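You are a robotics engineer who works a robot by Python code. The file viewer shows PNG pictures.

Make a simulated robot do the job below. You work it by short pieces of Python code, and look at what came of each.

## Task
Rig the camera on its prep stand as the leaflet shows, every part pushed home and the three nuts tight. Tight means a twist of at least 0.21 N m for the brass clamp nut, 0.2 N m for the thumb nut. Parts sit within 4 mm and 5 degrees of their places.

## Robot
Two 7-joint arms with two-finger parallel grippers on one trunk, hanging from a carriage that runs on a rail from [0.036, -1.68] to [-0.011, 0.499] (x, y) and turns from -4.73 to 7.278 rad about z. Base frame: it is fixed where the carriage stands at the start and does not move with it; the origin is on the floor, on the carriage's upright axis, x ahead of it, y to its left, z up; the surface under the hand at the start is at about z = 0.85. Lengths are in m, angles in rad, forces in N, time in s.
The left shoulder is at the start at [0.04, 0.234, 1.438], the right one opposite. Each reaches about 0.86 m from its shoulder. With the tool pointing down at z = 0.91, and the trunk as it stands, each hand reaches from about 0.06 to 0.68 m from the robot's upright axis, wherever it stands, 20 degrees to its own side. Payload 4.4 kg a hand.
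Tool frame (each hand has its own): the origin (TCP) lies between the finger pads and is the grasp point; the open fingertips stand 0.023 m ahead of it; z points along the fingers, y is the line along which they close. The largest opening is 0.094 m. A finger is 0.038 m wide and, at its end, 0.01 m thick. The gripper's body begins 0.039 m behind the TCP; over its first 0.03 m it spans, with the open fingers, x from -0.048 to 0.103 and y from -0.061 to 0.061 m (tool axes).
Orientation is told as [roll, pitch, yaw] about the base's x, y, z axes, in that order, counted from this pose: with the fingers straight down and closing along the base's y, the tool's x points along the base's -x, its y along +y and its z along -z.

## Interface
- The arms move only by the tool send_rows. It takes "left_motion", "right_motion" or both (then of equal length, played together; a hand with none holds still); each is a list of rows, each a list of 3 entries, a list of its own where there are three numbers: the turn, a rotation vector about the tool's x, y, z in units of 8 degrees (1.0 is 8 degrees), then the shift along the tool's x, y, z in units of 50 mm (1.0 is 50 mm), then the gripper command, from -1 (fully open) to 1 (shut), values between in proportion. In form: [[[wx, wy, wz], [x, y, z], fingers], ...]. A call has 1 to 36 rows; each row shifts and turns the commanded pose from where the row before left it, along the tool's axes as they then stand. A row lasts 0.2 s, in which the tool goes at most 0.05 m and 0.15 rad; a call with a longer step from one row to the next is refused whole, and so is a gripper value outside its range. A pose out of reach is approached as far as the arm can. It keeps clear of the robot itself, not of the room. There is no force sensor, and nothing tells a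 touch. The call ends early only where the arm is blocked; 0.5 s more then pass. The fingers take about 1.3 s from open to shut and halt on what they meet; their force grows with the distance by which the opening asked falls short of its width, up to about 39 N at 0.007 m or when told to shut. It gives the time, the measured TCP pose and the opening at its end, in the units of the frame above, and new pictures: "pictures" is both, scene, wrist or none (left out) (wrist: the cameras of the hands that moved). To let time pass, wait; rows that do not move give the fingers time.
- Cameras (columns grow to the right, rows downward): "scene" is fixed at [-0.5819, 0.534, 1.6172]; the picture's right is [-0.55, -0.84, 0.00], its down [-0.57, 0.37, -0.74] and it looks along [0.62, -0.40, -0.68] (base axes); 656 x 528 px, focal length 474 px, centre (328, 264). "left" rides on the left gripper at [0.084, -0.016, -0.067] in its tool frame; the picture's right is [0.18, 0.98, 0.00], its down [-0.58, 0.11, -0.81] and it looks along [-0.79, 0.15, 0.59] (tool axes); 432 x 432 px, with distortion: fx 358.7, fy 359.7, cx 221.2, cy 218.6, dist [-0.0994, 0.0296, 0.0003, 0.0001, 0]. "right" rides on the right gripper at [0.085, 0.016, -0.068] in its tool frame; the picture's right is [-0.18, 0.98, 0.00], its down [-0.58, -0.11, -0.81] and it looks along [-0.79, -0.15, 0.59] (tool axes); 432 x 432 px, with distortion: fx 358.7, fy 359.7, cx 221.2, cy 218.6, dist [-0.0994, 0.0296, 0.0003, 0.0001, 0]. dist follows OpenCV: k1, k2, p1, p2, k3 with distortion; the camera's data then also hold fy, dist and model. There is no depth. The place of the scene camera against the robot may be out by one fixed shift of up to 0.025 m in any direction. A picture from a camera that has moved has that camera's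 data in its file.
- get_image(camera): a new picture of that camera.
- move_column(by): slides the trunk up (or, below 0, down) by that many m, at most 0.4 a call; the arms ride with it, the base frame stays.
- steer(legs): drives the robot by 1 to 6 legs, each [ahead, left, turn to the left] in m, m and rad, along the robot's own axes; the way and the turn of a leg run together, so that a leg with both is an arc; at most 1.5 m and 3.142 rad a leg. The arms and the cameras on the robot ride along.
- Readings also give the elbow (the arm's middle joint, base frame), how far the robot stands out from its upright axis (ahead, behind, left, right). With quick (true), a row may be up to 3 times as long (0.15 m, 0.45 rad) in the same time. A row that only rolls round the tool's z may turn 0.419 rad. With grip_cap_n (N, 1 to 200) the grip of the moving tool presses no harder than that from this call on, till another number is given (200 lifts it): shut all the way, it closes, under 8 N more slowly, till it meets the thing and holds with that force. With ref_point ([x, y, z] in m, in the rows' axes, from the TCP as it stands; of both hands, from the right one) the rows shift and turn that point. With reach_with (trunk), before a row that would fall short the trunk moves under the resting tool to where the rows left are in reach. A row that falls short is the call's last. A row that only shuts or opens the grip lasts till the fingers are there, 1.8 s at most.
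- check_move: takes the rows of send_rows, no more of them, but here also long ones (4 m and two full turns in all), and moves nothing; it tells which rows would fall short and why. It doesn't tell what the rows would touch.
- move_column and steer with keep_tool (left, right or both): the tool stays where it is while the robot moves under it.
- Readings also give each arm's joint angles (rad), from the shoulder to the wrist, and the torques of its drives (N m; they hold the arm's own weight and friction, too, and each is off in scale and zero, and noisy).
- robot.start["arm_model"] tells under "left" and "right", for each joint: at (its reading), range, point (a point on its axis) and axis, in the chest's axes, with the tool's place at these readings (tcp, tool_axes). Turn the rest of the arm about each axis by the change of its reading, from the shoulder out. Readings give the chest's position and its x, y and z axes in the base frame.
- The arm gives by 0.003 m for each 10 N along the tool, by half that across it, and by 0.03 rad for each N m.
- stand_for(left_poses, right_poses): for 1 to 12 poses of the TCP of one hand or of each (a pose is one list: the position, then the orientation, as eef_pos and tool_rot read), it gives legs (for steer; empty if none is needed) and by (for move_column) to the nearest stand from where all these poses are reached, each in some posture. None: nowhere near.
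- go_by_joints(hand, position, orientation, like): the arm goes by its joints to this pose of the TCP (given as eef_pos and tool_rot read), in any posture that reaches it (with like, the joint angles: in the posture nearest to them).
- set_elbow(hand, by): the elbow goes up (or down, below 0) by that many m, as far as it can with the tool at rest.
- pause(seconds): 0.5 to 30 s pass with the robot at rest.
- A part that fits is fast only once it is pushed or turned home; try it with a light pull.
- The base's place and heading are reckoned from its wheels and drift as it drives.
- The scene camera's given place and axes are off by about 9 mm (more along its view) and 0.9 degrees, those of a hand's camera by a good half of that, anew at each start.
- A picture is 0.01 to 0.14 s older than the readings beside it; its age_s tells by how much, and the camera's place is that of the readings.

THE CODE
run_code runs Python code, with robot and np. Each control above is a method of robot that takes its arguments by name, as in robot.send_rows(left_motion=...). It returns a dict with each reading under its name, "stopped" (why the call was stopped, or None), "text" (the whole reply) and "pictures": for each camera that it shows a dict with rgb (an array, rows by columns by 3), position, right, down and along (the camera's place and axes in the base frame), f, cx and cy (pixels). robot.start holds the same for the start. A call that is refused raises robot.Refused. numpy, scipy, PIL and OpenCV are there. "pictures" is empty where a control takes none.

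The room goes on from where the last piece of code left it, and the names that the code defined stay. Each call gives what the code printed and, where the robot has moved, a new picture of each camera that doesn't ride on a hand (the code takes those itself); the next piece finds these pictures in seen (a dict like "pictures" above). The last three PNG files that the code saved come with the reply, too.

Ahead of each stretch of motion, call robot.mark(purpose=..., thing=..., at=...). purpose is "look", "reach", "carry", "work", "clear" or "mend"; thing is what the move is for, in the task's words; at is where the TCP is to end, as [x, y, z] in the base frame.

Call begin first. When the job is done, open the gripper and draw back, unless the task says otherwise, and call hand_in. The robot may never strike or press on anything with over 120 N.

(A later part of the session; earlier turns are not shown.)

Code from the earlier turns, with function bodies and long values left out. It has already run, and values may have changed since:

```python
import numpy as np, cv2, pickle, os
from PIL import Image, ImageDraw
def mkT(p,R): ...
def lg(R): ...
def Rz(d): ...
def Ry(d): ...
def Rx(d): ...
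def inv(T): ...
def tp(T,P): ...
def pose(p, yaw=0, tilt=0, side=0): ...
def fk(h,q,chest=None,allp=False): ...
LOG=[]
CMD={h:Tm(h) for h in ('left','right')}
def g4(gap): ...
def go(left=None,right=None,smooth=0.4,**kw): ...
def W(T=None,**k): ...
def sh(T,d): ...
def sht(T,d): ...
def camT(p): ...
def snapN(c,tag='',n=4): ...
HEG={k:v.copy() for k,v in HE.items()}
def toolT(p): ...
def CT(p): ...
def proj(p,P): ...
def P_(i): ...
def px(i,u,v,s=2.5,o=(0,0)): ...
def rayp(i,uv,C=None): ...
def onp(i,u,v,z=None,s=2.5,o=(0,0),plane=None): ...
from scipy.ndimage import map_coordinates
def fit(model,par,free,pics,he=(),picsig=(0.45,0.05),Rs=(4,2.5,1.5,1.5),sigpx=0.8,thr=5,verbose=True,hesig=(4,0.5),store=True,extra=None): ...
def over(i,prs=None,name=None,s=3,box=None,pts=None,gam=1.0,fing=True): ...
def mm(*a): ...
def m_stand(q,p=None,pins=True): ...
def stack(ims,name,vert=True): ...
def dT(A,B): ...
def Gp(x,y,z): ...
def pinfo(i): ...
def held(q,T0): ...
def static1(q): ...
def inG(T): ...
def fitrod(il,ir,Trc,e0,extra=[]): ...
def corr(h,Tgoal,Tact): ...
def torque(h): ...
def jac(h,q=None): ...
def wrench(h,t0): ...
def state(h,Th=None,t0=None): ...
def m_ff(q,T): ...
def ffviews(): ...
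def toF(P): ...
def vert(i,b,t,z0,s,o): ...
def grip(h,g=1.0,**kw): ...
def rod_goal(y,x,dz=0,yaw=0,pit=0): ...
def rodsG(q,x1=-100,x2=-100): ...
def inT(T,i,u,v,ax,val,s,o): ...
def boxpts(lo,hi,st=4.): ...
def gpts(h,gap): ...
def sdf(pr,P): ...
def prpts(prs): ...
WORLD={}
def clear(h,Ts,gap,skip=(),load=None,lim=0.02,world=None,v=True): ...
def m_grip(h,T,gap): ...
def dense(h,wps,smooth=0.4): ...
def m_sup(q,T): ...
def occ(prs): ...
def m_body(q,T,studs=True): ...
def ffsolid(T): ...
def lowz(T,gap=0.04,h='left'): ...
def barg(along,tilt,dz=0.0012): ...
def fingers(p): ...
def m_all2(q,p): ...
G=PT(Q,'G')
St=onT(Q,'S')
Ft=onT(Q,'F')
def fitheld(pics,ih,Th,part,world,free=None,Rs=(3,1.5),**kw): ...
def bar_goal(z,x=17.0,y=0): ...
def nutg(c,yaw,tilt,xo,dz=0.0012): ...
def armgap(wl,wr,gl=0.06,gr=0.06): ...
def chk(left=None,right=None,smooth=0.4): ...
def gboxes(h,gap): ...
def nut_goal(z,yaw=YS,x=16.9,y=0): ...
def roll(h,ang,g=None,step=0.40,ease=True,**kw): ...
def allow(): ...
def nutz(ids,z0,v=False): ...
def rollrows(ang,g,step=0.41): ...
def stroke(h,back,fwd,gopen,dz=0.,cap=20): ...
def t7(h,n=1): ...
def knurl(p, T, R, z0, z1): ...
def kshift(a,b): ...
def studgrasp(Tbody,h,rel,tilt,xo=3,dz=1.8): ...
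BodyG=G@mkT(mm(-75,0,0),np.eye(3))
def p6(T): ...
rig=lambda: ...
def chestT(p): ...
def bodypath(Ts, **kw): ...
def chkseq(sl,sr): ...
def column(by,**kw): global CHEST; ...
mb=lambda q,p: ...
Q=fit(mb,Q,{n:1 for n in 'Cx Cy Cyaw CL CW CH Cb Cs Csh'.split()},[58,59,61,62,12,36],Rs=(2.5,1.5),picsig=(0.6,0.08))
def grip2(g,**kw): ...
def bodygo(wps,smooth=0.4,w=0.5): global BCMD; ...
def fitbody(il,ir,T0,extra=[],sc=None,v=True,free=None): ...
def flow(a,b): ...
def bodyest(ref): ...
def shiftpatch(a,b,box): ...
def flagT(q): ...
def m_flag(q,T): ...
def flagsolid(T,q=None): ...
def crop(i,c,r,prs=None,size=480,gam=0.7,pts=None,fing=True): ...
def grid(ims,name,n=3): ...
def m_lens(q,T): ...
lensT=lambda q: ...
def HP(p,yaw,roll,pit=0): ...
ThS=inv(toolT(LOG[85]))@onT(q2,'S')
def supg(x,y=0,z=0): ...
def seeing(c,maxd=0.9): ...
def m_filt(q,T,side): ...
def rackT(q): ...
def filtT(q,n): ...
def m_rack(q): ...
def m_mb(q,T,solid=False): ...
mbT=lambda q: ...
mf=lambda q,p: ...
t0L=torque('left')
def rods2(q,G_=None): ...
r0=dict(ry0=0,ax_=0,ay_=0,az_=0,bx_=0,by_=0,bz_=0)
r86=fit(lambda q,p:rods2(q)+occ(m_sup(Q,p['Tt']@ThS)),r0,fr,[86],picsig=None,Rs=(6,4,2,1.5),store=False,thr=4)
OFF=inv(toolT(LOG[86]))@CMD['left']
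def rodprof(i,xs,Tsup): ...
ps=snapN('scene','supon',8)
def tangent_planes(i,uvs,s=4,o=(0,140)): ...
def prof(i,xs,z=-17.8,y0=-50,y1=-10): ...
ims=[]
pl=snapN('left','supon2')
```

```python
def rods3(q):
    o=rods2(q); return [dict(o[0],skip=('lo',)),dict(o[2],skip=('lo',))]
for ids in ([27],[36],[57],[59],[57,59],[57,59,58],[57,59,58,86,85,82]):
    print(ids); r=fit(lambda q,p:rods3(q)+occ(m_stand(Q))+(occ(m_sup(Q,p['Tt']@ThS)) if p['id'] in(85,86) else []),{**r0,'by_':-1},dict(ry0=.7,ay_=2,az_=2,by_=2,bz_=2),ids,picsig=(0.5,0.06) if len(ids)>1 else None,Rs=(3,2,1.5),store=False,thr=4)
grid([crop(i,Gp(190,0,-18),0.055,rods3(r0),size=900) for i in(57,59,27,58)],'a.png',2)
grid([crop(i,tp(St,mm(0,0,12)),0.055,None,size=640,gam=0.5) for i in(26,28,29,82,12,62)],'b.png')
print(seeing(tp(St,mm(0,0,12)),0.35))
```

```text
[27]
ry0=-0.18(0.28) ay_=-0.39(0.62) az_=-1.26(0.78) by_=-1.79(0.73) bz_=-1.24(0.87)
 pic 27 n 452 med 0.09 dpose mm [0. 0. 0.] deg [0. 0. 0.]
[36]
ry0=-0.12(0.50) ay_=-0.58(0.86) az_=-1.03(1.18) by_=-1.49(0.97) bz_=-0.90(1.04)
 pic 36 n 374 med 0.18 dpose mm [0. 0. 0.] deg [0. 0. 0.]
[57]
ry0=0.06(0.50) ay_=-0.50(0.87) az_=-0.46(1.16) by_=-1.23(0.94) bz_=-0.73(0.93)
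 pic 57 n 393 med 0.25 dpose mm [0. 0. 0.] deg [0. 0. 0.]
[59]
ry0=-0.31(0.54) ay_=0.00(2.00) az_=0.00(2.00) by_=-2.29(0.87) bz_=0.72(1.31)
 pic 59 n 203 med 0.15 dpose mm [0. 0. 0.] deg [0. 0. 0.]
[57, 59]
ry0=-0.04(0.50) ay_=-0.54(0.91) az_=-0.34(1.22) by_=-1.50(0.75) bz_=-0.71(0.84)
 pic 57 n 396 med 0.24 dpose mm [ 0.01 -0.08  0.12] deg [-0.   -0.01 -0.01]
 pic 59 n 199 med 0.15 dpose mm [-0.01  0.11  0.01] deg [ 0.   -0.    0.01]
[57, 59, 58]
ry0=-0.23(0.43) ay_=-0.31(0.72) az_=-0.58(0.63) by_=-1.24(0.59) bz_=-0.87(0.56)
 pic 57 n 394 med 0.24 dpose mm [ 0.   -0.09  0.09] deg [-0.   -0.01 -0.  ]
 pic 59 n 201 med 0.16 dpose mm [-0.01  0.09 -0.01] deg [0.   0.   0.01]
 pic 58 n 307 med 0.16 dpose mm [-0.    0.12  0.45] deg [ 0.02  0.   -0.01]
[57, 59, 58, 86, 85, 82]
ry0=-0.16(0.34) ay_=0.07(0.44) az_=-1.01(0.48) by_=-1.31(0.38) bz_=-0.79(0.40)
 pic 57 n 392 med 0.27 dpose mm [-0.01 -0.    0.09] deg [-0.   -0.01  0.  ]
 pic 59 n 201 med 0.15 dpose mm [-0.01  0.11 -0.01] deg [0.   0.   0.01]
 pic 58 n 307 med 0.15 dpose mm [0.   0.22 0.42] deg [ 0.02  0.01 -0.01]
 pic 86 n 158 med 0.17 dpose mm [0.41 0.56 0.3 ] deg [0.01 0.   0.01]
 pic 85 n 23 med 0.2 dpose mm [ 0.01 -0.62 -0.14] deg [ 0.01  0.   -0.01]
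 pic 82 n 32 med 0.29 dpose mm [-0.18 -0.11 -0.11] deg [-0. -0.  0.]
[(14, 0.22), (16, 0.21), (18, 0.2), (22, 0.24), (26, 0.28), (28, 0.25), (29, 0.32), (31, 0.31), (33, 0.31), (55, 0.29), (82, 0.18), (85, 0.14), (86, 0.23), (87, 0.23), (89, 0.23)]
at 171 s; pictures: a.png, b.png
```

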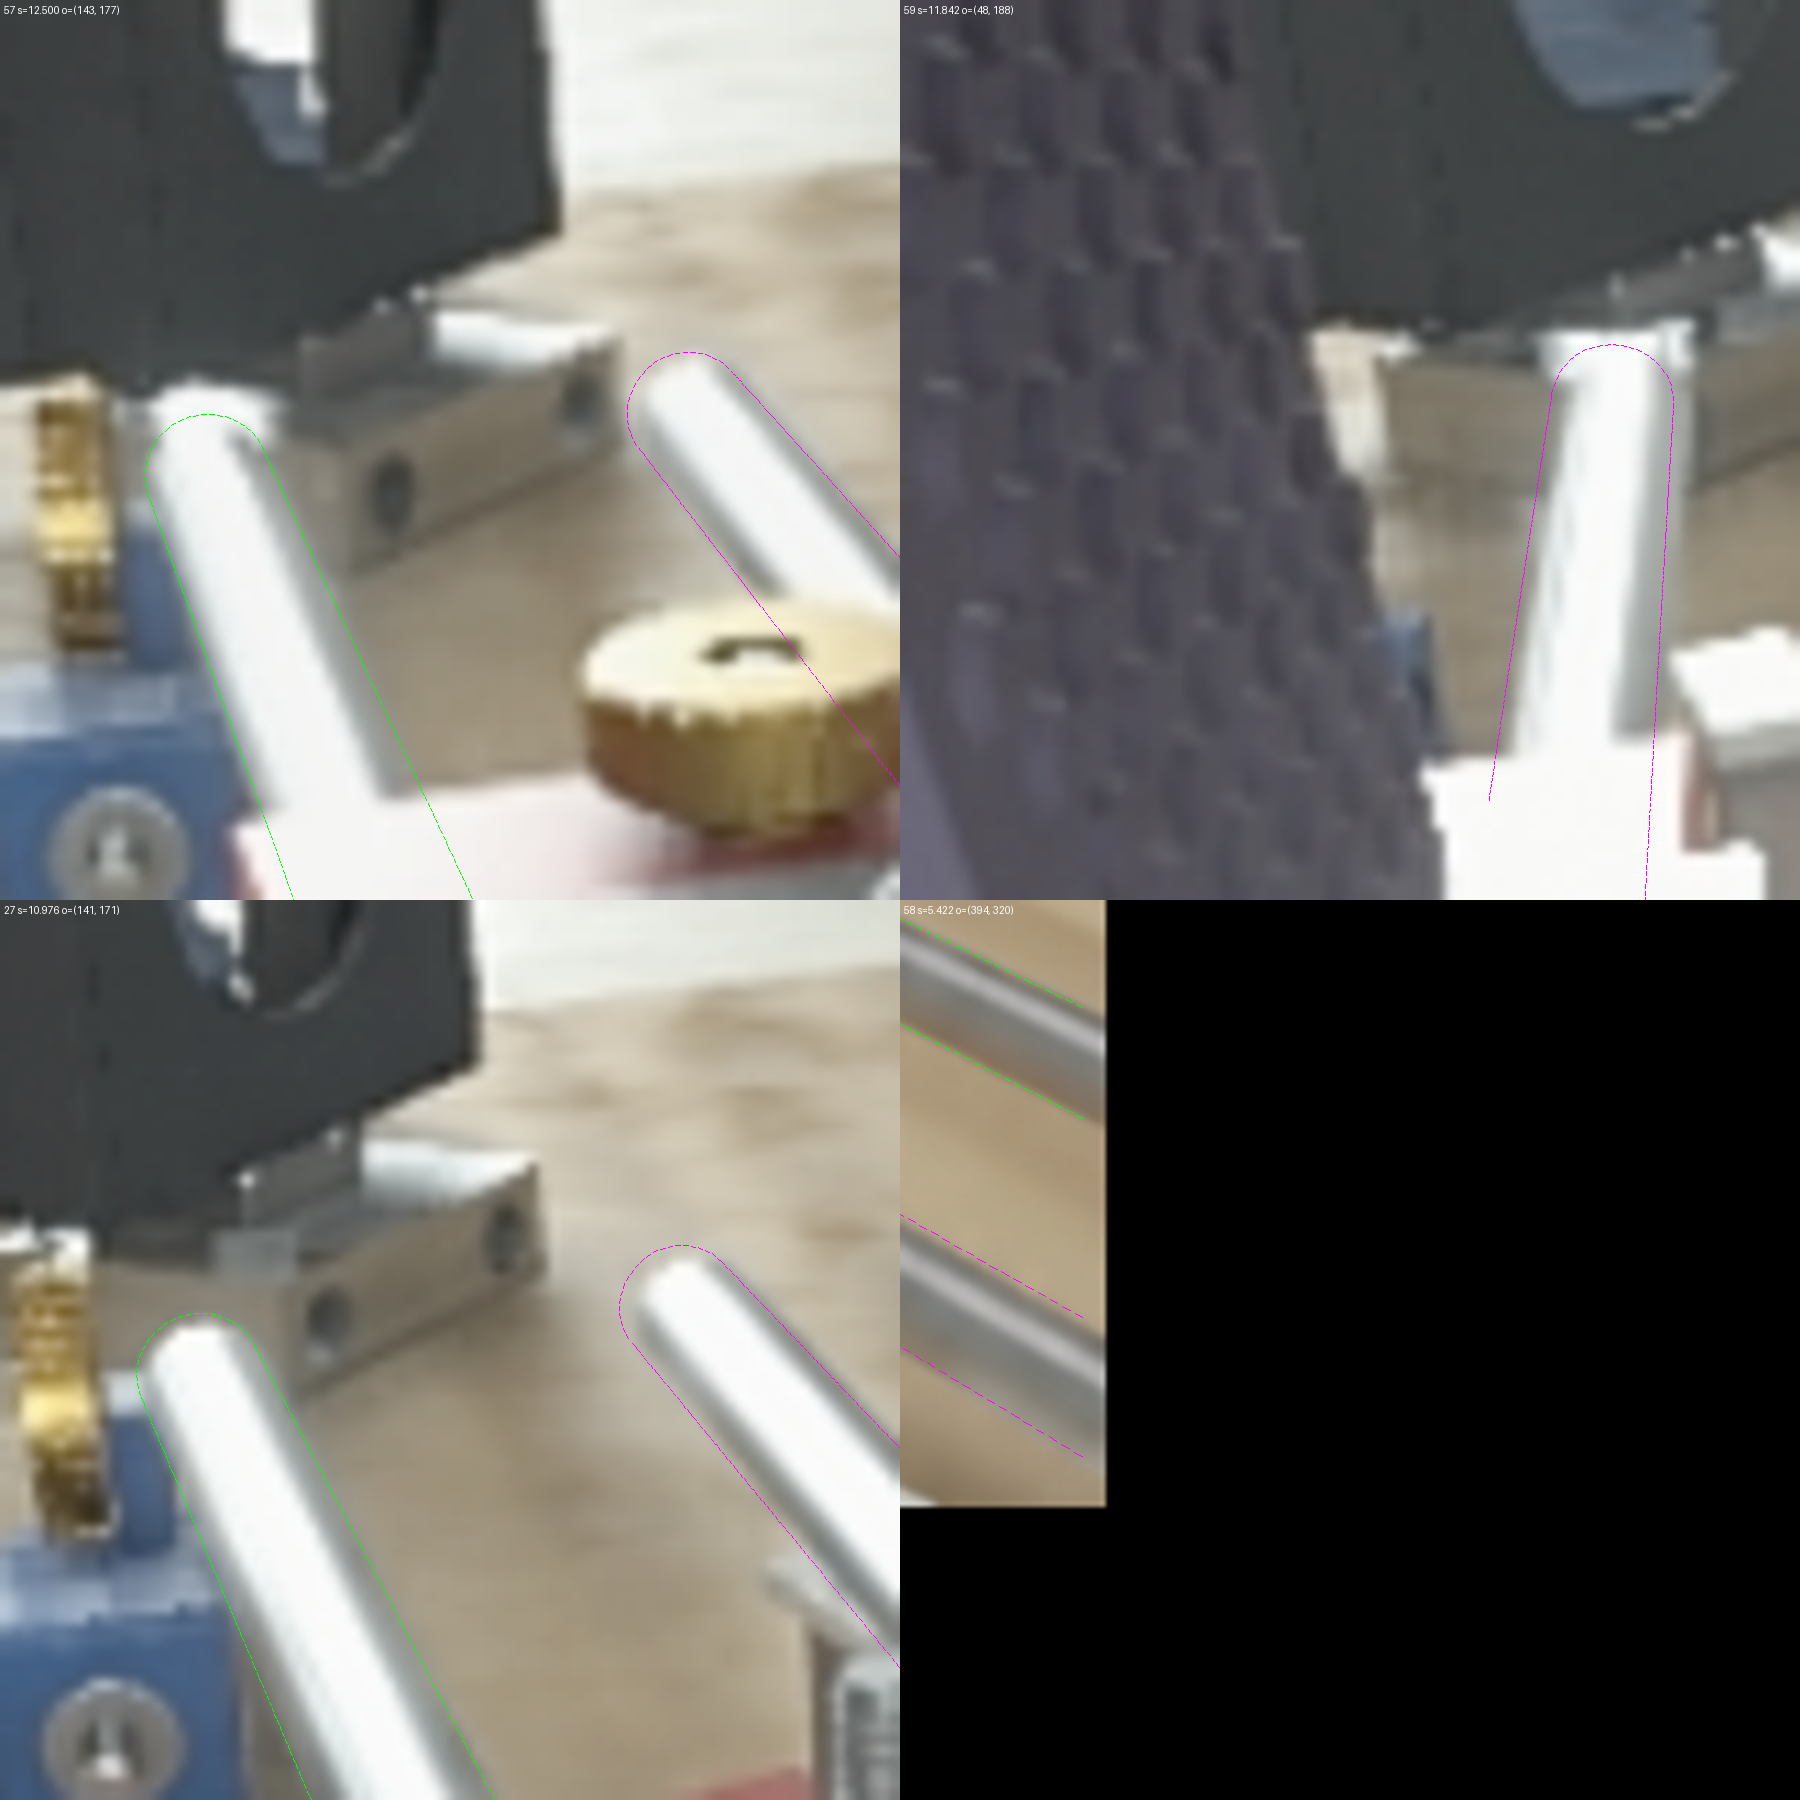

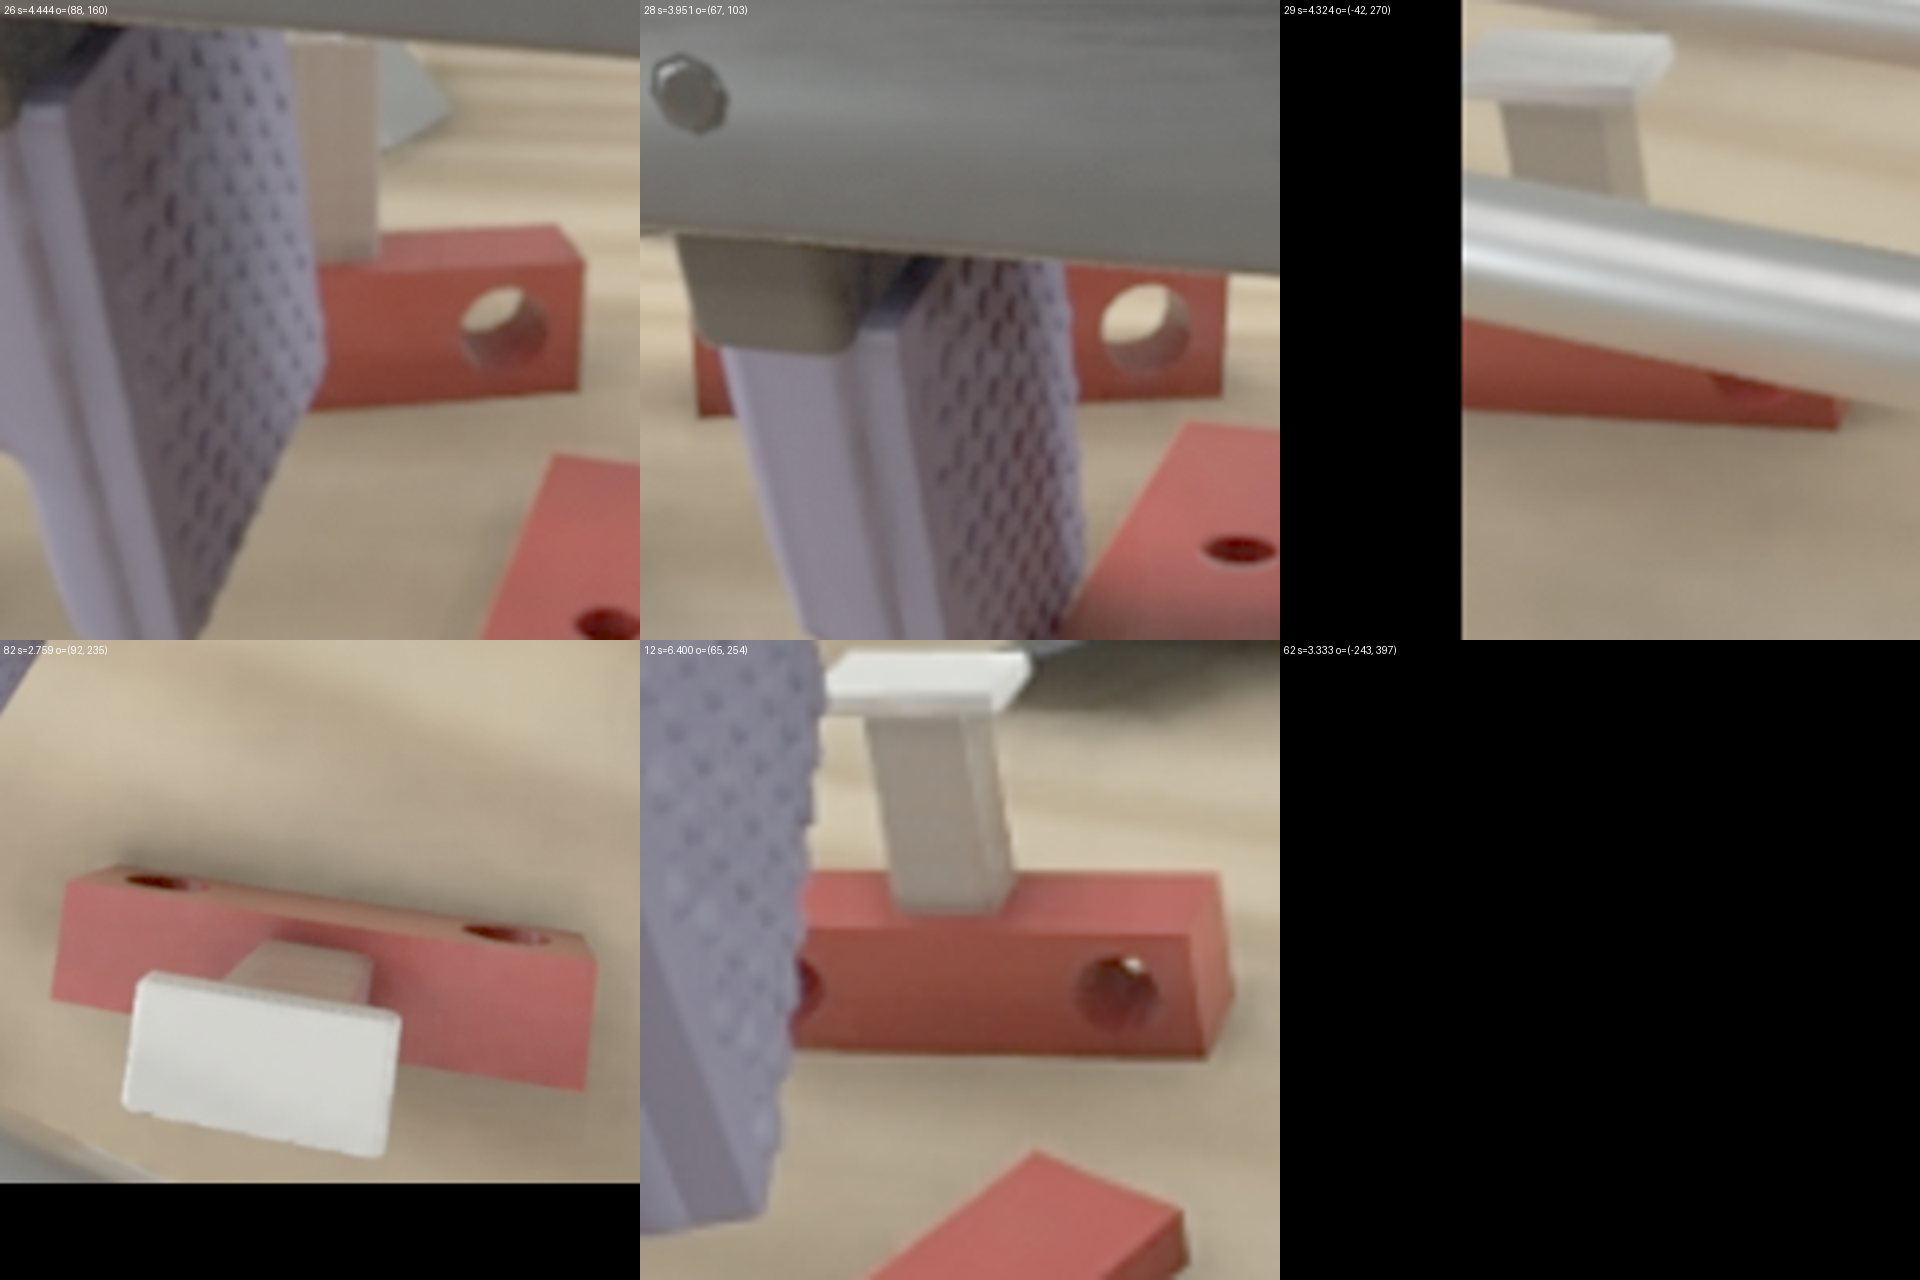

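```python
def rodshift(i,j,x0i,x0j):
    out=[]
    A=rodprof(i,np.arange(x0i+8,x0i+30,0.5),toolT(LOG[i])@ThS).mean(0); B=rodprof(j,np.arange(x0j+8,x0j+30,0.5),toolT(LOG[j])@ThS).mean(0)
    ys=np.arange(-45,45,0.1)
    for c in(-30.8,30.6):
        m=np.abs(ys-c)<10; ga=np.gradient(A,axis=0); gb=np.gradient(B,axis=0)
        sc=[(ga[m]*np.roll(gb,-s,0)[m]).sum() for s in range(-25,26)]; j_=int(np.argmax(sc)); a,b,c_=sc[j_-1:j_+2]
        out.append(round((j_-25+.5*(a-c_)/(a-2*b+c_))*0.1,2))
    return out
print('86->87 (far,near)',rodshift(86,87,9,0),' 87->89',rodshift(87,89,0,0))
def vo(i,j,box):
    return shiftpatch(LOG[i],LOG[j],box)
print('ff',vo(87,89,(245,215,310,255)),'table',vo(87,89,(130,190,210,240)),vo(87,89,(180,10,280,90)),'support',vo(87,89,(110,100,330,200)),vo(85,89,(110,120,200,190)))
for i in(86,87,89):
    p=LOG[i]; print(i,'reported',inG(p['T']@ThS),'cam',inG(camT(p)@inv(HEG['left'])@ThS)[0],'fk',inG(fk('left',p['q'],chestT(p))@ThS)[0])
```

```text
86->87 (far,near) [np.float64(-0.03), np.float64(-0.19)]  87->89 [np.float64(0.02), np.float64(0.05)]
ff [-1.06 -0.27] table [0.73 8.72] [-0.62  3.75] support [0.03 0.08] [  3.15 -18.1 ]
86 reported (array([216.72,  -1.44, -30.97]), array([-0.12, -0.02, 89.74])) cam [218.19  -1.09 -29.99] fk [216.16  -1.77 -31.41]
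87 reported (array([207.89,  -1.47, -29.64]), array([-0.82, -0.4 , 90.23])) cam [208.26  -2.41 -29.85] fk [205.86  -1.02 -31.09]
89 reported (array([207.97,  -1.18, -29.41]), array([-1.46, -0.85, 90.4 ])) cam [208.21  -0.49 -29.17] fk [204.49  -0.68 -31.32]
at 171 s; pictures: none, as the robot has not moved
```

```python
def supg2(x,y=0,z=0,roll=0,yaw=0,pit=0): return G@mkT(mm(x-10,y,-17.8+z),Rx(roll)@Rz(yaw)@Ry(pit))@mkT(mm(10,0,-12.2),Rz(90))@inv(ThS)
def supstate(tag):
    pl=snapN('left',tag); X=inv(G)@pl['T']@ThS@inv(mkT(mm(10,0,-12.2),Rz(90)))
    print(pl['id'],'face x,y,z',np.round(X[:3,3]*1e3+[0,0,17.8],2),'rot',np.round(np.degrees(lg(X[:3,:3])),2),'F',wrench('left',t0L),'rods vs 87 (far,near)',rodshift(87,pl['id'],0,0)); return pl
robot.mark(purpose='work',thing='lens support',at=supg(203)[:3,3].tolist())
go([W(supg2(204.5,-1.4,-0.2)@OFF,t=0.4),W(supg2(204.5,-4.4,-0.2,-1.0)@OFF,t=0.6)])
pl=supstate('supw1')
```

```text
left pos [0.3715 0.0356 0.9621] err mm [ 4.3  1.2 -0.9] deg [ 0.24 -0.52 -0.09] gap 0.0873 q [-0.27  0.96 -0.48  1.5   1.87 -0.9   1.18]
90 face x,y,z [197.71  -1.74   0.07] rot [-0.67 -0.43  0.12] F [-3.91 -5.17 -1.93 -0.05  0.66 -0.22] rods vs 87 (far,near) [np.float64(0.55), np.float64(0.25)]
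at 173 s; pictures: scene
```

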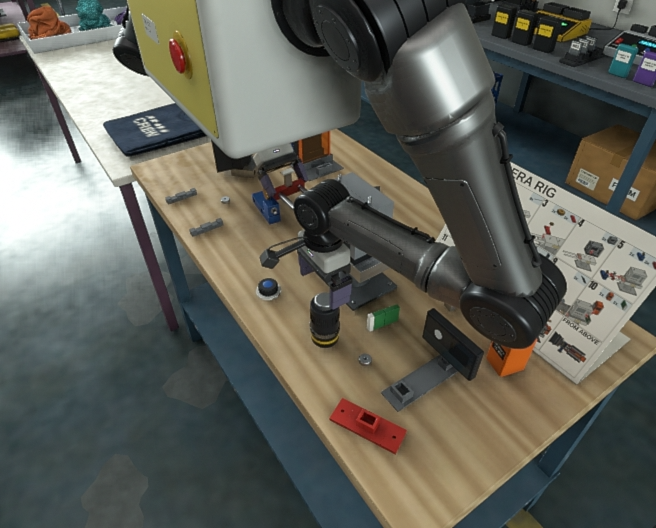

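```python
def track(i,j,P,h=14):
    a=P_(i); b=P_(j); ua=proj(a,P)[0]; ub=proj(b,P)[0]
    A=cv2.getRectSubPix(a['rgb'].astype(np.float32).mean(2),(2*h+1,2*h+1),tuple(map(float,ua))); B=cv2.getRectSubPix(b['rgb'].astype(np.float32).mean(2),(2*h+1,2*h+1),tuple(map(float,ub)))
    Wm=np.eye(2,3,dtype=np.float32); cc,Wm=cv2.findTransformECC(A,B,Wm,cv2.MOTION_TRANSLATION,(3,100,1e-6),None,1)
    O,d=rayp(b,ub+Wm[:,2]); X=O+d*(P[2]-O[2])/d[2]; return np.round((P-X)*1e3,2),round(cc,3)
for uvz in [(600,260,0.9263),(720,350,0.907),(500,300,0.93)]:
    P=onp(86,*uvz,4,(0,140)); print(np.round(P,4),[ (j,track(86,j,P)) for j in(87,89,90)])
for j in (86,87,89,90): print(j,inG(toolT(LOG[j])@ThS)[0])
grid([over(j,None,False,s=3.4,box=(70,230,350,370),gam=0.7) for j in(86,87,89,90)],'a.png',2)
```

```text
[0.393  0.0687 0.9263] [(87, (array([0.25, 0.14, 0.  ]), 0.968)), (89, (array([ 0.42, -0.26,  0.  ]), 0.96)), (90, (array([-0.  ,  0.32,  0.  ]), 0.97))]
[0.3863 0.0578 0.907 ] [(87, (array([0.35, 0.14, 0.  ]), 0.921)), (89, (array([ 0.81, -0.22,  0.  ]), 0.888)), (90, (array([ 0.26, -0.05,  0.  ]), 0.8))]
[0.3865 0.0783 0.93  ] [(87, (array([ 0.15, -2.07,  0.  ]), 0.699)), (89, (array([ 0.13, -2.11,  0.  ]), 0.621)), (90, (array([ 0.09, -0.58,  0.  ]), 0.602))]
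86 [216.79  -1.48 -30.94]
87 [207.4   -1.49 -30.05]
89 [207.08  -0.95 -29.87]
90 [207.41  -1.87 -30.33]
at 173 s; pictures: a.png
```

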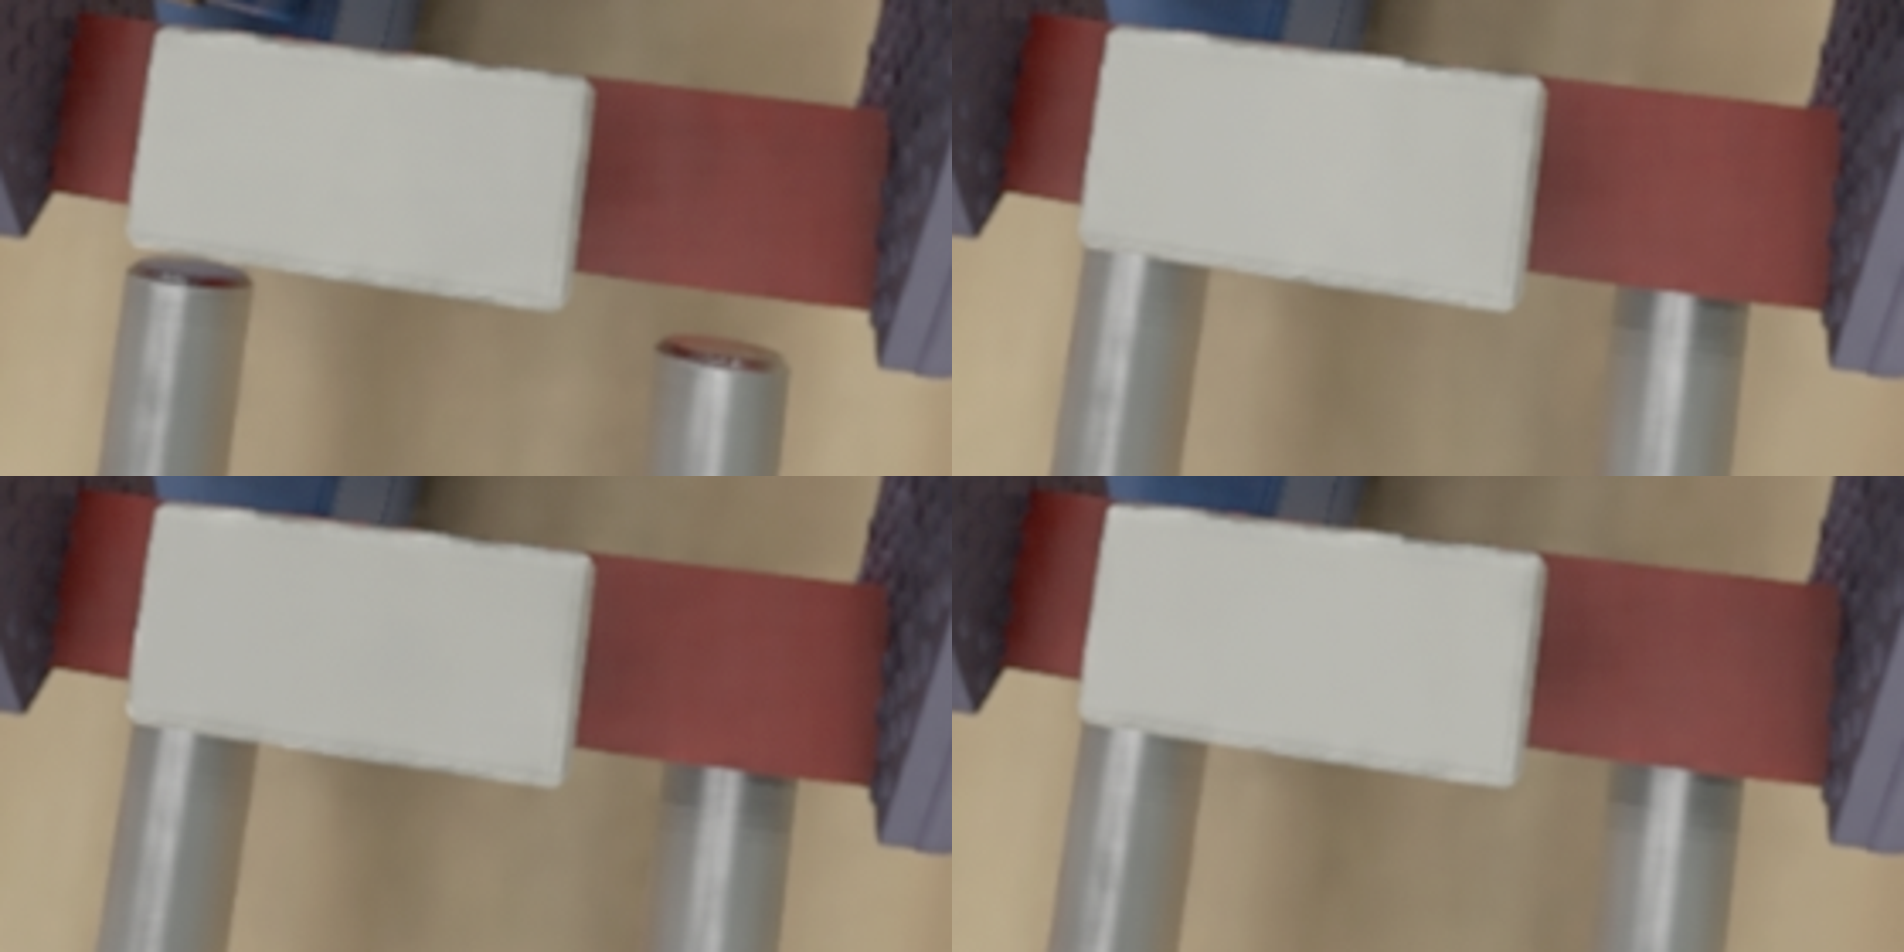

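```python
go([W(supg2(204.0,-2.2,-3.0,-0.5)@OFF,t=0.8)])
pl=supstate('supw2')
```

```text
left pos [0.3682 0.0367 0.9608] err mm [1.5 0.3 0.5] deg [0.01 0.28 0.14] gap 0.0873 q [-0.27  0.95 -0.49  1.49  1.88 -0.9   1.18]
91 face x,y,z [194.18  -0.58  -0.89] rot [-0.38  0.37  0.35] F [ 1.73 -2.14 -9.2  -0.03  0.65 -0.32] rods vs 87 (far,near) [np.float64(0.76), np.float64(0.32)]
at 174 s; pictures: scene
```

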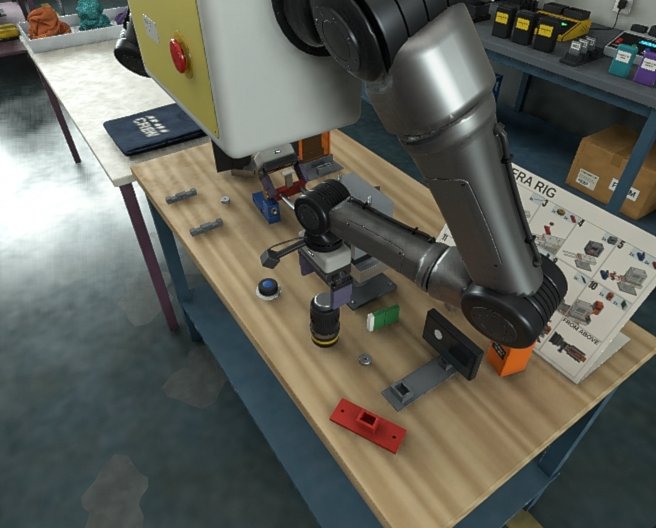

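```python
robot.mark(purpose='work',thing='lens support',at=supg(48.5)[:3,3].tolist())
wl=[W(supg2(195,-1.2,-1.5,-0.3)@OFF,v=0.03),W(supg2(120,-0.8,-1.1,-0.15)@OFF,v=0.06)]
go(wl)
pl=snapN('left','supmid'); print(pl['id'],dT(toolT(pl),CMD['left']),inG(toolT(pl)@ThS),wrench('left',t0L))
over(pl,m_sup(Q,toolT(pl)@ThS)+rig(),'a.png',s=4)
```

```text
left pos [0.2835 0.0354 0.9614] err mm [ 0.8 -0.5 -0.8] deg [-0.25 -0.36  0.12] gap 0.0873 q [-0.23  0.89 -0.6   1.65  1.66 -0.78  1.44]
92 (array([ 0.83, -0.49, -0.91]), array([-0.26, -0.34,  0.08])) (array([119.7 ,  -0.03, -30.65]), array([-0.44,  0.06, 90.29])) [-7.61  1.04 -2.58 -0.02 -0.31 -0.11]
at 177 s; pictures: scene, a.png
```

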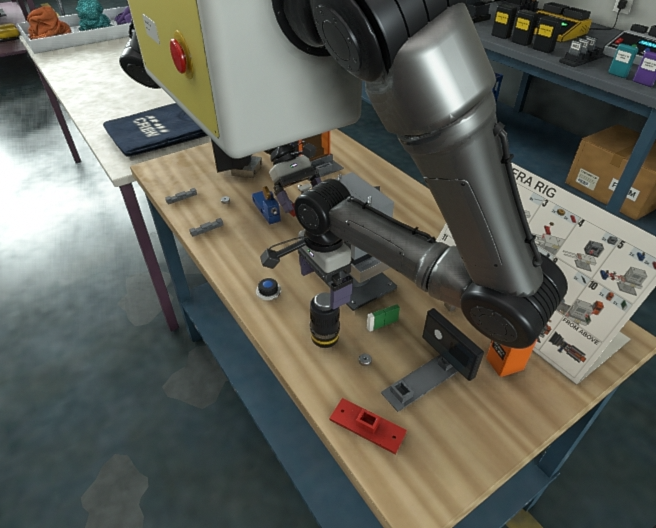

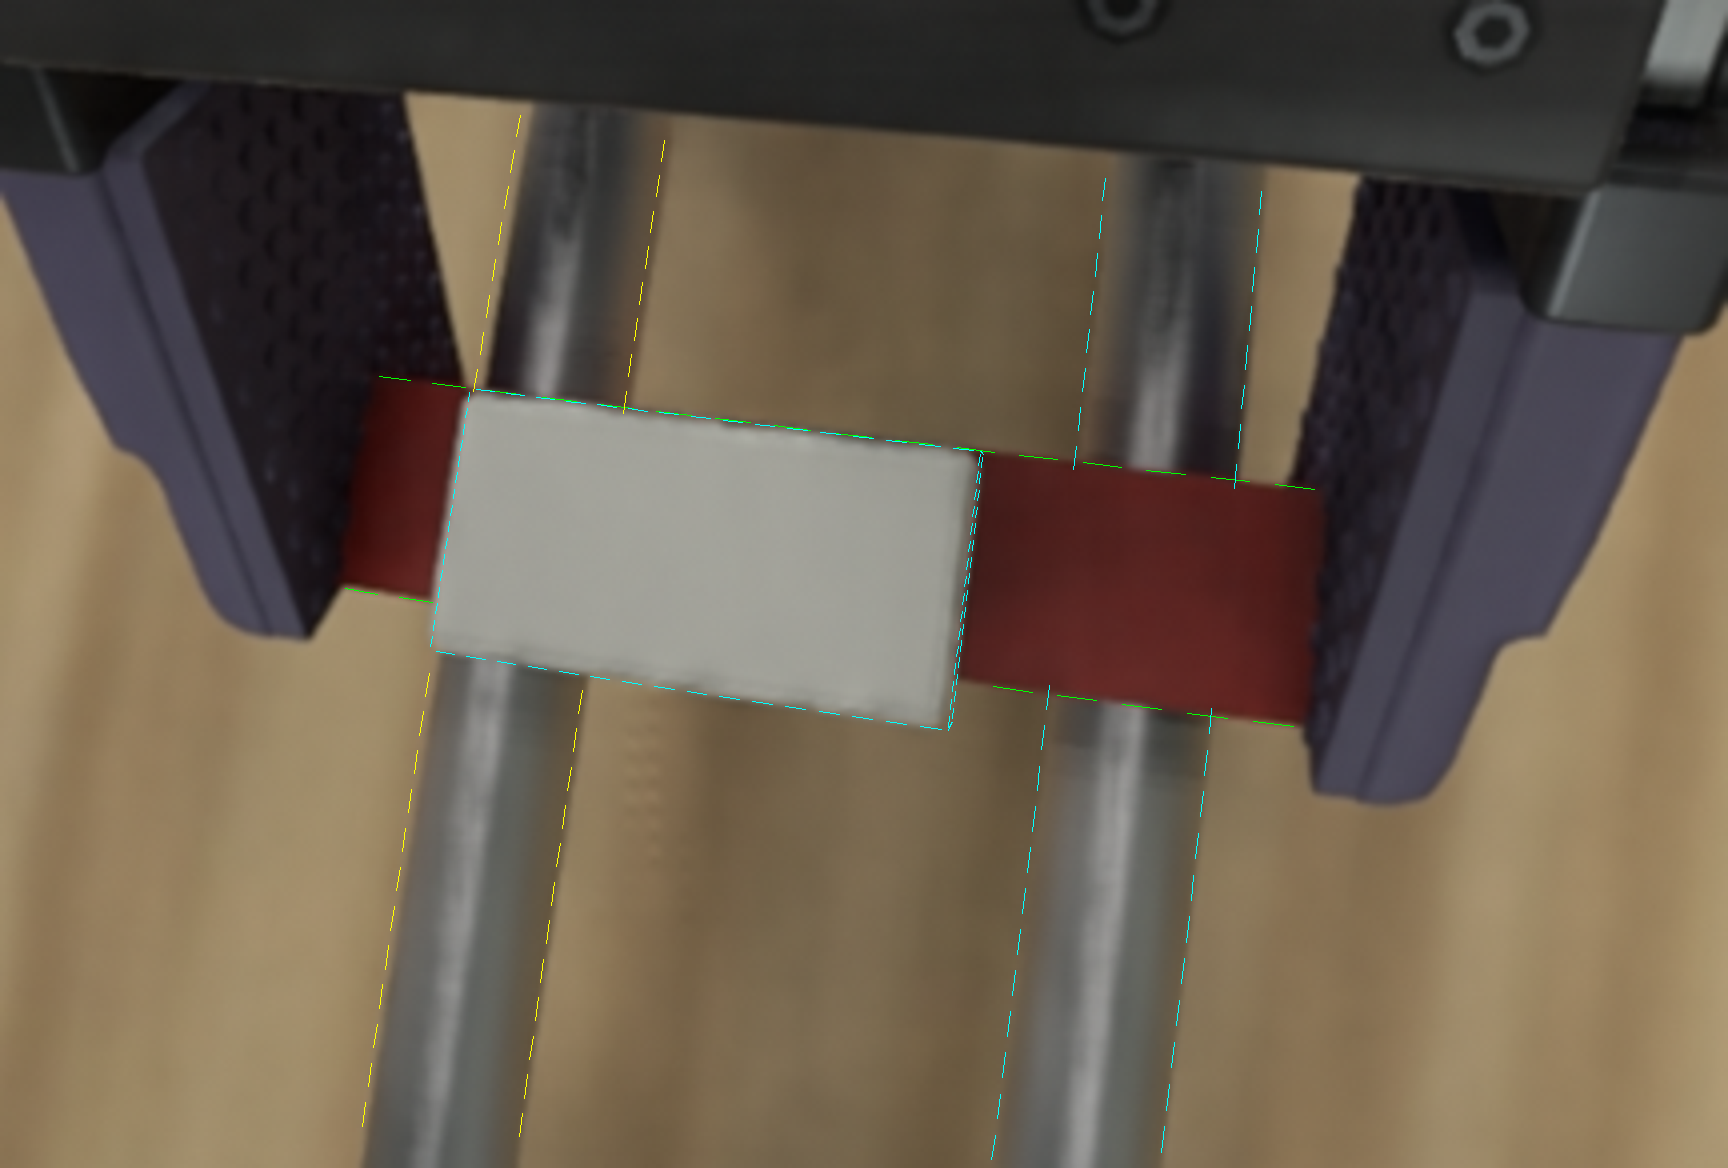

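```python
Te=supg2(48.5,-0.7,-0.7,-0.05)@OFF
print([r for r in clear('left',supg(48),0.087,skip=('sup',),lim=0.03,v=False) if r[2] not in('rods',)][:6])
go([W(supg2(60,-0.7,-0.8,-0.1)@OFF,v=0.07),W(Te,v=0.03)])
pl=snapN('left','supend'); print(pl['id'],dT(toolT(pl),CMD['left']),inG(toolT(pl)@ThS),wrench('left',t0L))
over(pl,m_sup(Q,toolT(pl)@ThS)+rig()+m_body(Q,BodyG),'a.png',s=4)
```

```text
[(1.0, 'tip+', 'bar'), (1.1, 'tip-', 'bar'), (15.5, 'tip+', 'stand'), (15.7, 'tip-', 'stand'), (22.7, 'fin+', 'bar'), (22.9, 'fin-', 'bar')]
left pos [0.213  0.0341 0.9608] err mm [ 1.8 -0.3 -1.8] deg [-0.23 -0.3   0.05] gap 0.0873 q [-0.17  0.8  -0.69  1.72  1.45 -0.74  1.66]
93 (array([ 1.39, -0.2 , -2.01]), array([-0.2 , -0.31,  0.03])) (array([ 48.75,   0.41, -31.35]), array([-0.3 , -0.05, 90.24])) [-13.19  -4.53 -10.08   0.23  -0.45  -0.37]
at 179 s; pictures: scene, a.png
```

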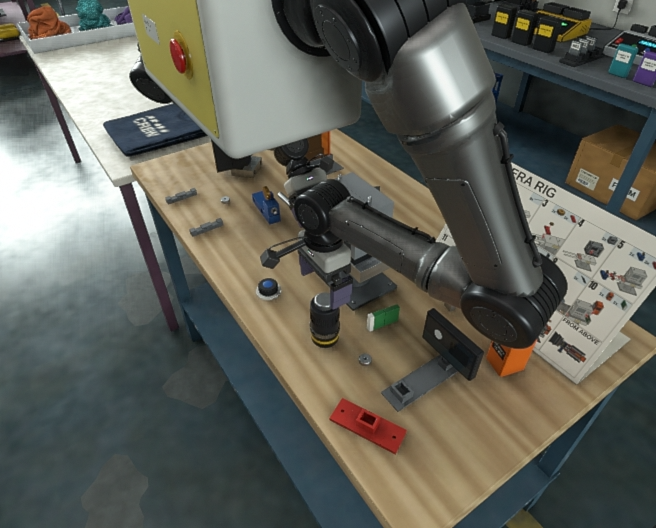

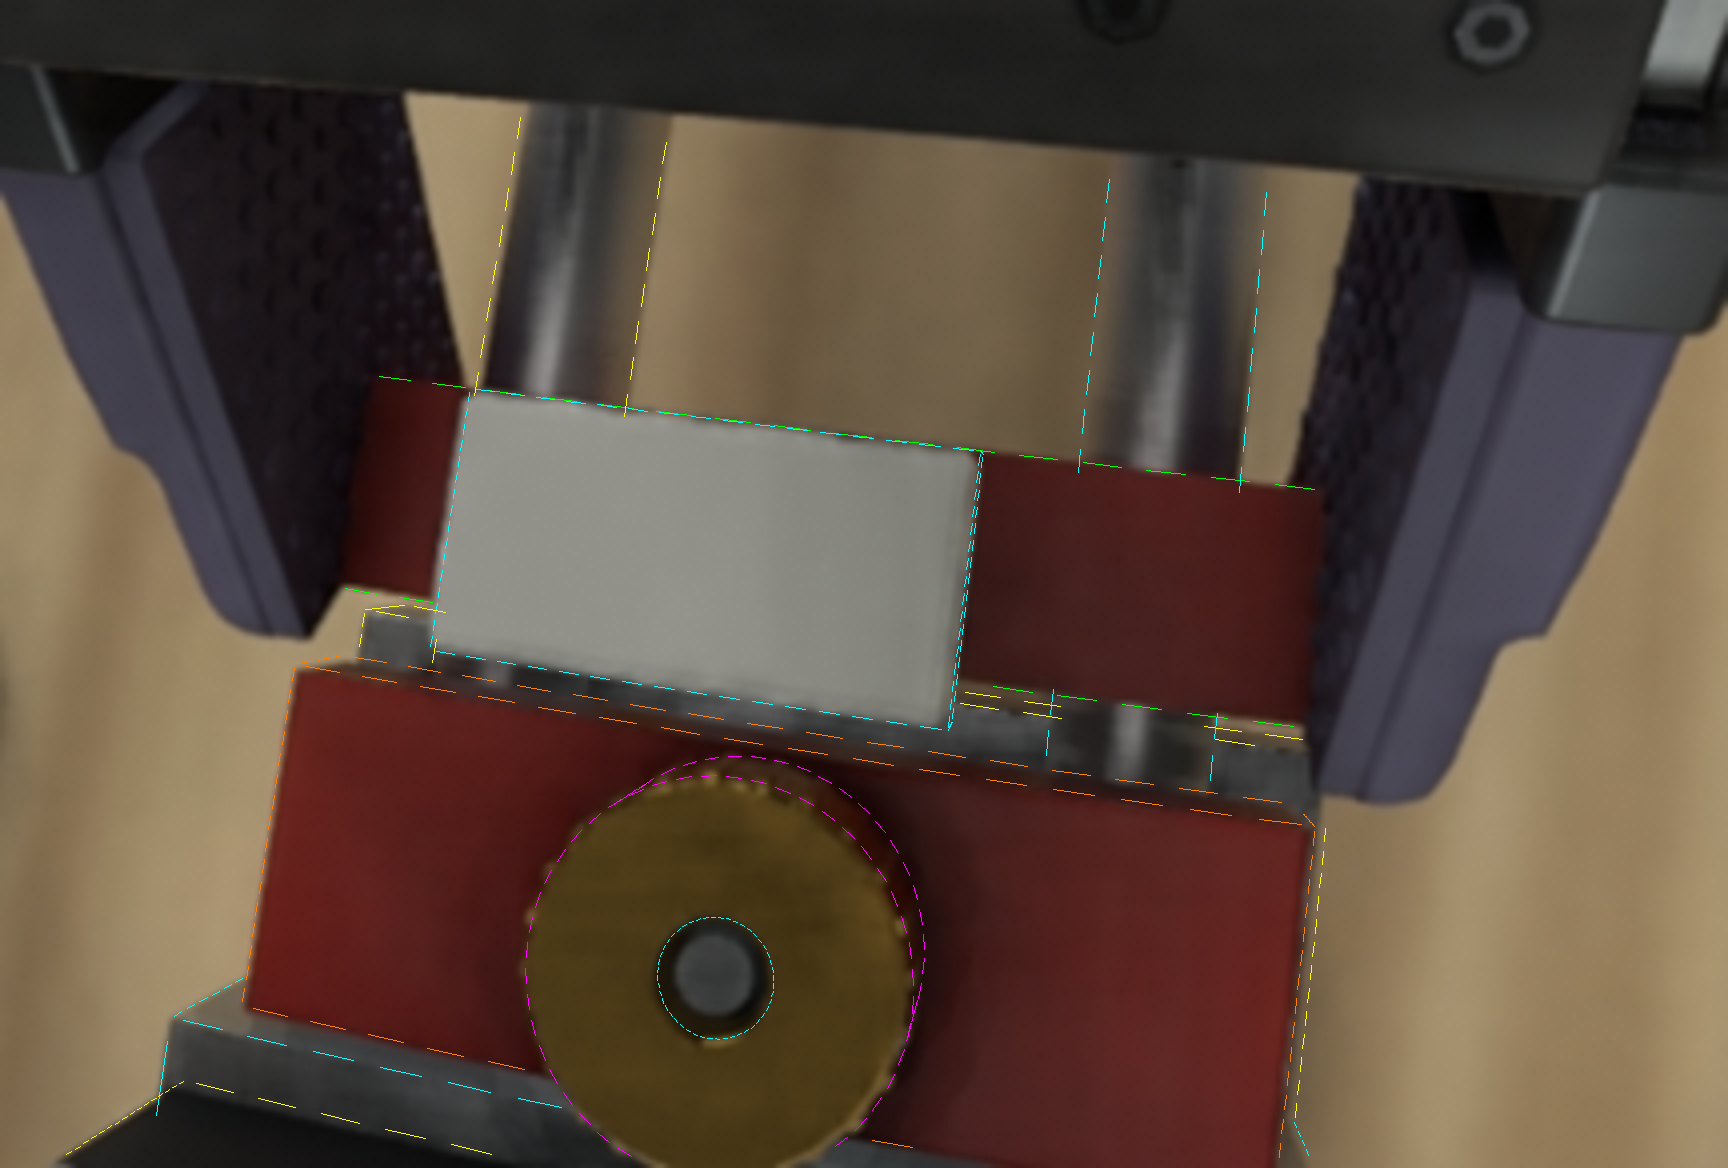

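```python
SupG=G@mkT(mm(48.7,0,-30.3),Rz(90)); WORLD['sup']=m_sup(Q,SupG)[:3]
def ffgrasp(Ft_,xF=17,z=61,tilt=0): return Ft_@pose(mm(xF,-Q['FW']/2,z),0,tilt)
for xF,z,tilt in((17,61,0),(18,61,0),(17,63,0),(17,61,-5),(16,60,-8)):
    Tg=ffgrasp(Ft,xF,z,tilt); print(xF,z,tilt); clear('left',[Tg,sh(Tg,[0,0,.02])],0.058)
def ffg(x,y=0,z=0,roll=0,yaw=0,pit=0):
    """x: rear face of the follow focus in the rig frame"""
    return G@mkT(mm(x,y,-17.8+z),Rx(roll)@Rz(yaw)@Ry(pit))@mkT(mm(Q['FW'],83,-12.3),Rz(-90))
ThF=inv(ffgrasp(Ft,18,61))@Ft
WORLD['sup']=m_sup(Q,G@mkT(mm(44.5,0,-30.3),Rz(90)))[:3]
clear('left',[ffg(x)@inv(ThF) for x in(206,150,100,54.5)],0.0335,skip=('ff',),lim=0.03)
clear('left',[ffg(54.5)@inv(ThF)],0.06,skip=('ff',),lim=0.03)
WORLD['sup']=m_sup(Q,SupG)[:3]
```

```text
17 61 0
  clear: rail/rods 0.6, rail/ff 6.8, fin-/rods 9.2, tip+/ff 12.3, tip-/ff 12.5, fin+/ff 12.8, xbox/ff 12.9, fin-/ff 13.0, tip-/rods 13.4
18 61 0
  clear: rail/rods 1.6, rail/ff 6.7, fin-/rods 10.0, tip+/ff 12.3, tip-/ff 12.5, fin+/ff 12.8, fin-/ff 13.0, xbox/ff 13.0, tip-/rods 14.0
17 63 0
  clear: rail/rods 1.0, rail/ff 8.8, fin-/rods 9.2, tip+/ff 12.3, tip-/rods 12.3, tip-/ff 12.5, fin+/ff 13.5, fin-/ff 13.7, xbox/ff 14.8
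17 61 -5
  clear: rail/rods 4.2, rail/ff 4.7, fin-/rods 10.0, xbox/ff 11.0, tip+/ff 12.3, fin+/ff 12.5, tip-/ff 12.5, tip-/rods 12.5, fin-/ff 12.7
16 60 -8
  clear: rail/ff 2.4, rail/rods 5.4, xbox/ff 8.7, fin-/rods 9.6, tip-/rods 12.0, fin+/ff 12.3, tip+/ff 12.3, fin-/ff 12.5, tip-/ff 12.5
  clear: body/body 9.6, rail/body 12.5, tip-/sup 14.0, tip-/bar 15.5, tip+/rods 22.8, tip-/rods 22.8, fin-/sup 29.3
  clear: tip-/bar 9.0, body/body 9.6, rail/body 12.5, tip-/sup 14.0, fin-/body 22.5, tip+/rods 22.8, tip-/rods 22.8, fin-/sup 29.3
at 179 s; pictures: none, as the robot has not moved
```

```python
Tg=ffgrasp(Ft,17.5,62,-4); Tpre=sh(Tg,[0.004,0,0.04])
wl=[W(sht(CMD['left'],[0,0,-0.045]),v=0.12),W(pose([0.345,0.066,1.012],-3,-15),g=g4(0.058)),W(sh(Tpre,[0,0,0.025])),W(Tpre,v=0.12)]
clear('left',dense('left',wl)[3:],0.094,lim=0.02); clear('left',dense('left',wl)[-6:],0.058,lim=0.02)
chk(wl+[W(Tg)])
robot.mark(purpose='clear',thing='lens support',at=CMD['left'][:3,3].tolist())
grip('left',-1.0)
robot.mark(purpose='reach',thing='follow focus',at=Tpre[:3,3].tolist())
go(wl)
pl=snapN('left','ffpre'); print(pl['id'],dT(toolT(pl),CMD['left']))
over(pl,m_ff(Q,Ft)+rig(),'a.png',s=4)
```

```text
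clear: tip-/rods 11.7, fin-/rods 11.8, tip+/rods 18.5
  clear: tip-/rods 11.6, fin-/rods 14.7, tip-/ff 18.8
12 rows: every row is in reach
left gap 0.0938
left pos [0.383  0.0787 0.9508] err mm [ 0.9 -1.5 -1. ] deg [-0.17  0.03  0.02] gap 0.0579 q [-0.3   1.06 -0.68  1.84  0.69 -0.88  2.16]
94 (array([ 1.16, -1.1 , -0.64]), array([-0.19,  0.03, -0.07]))
at 182 s; pictures: scene, a.png
```

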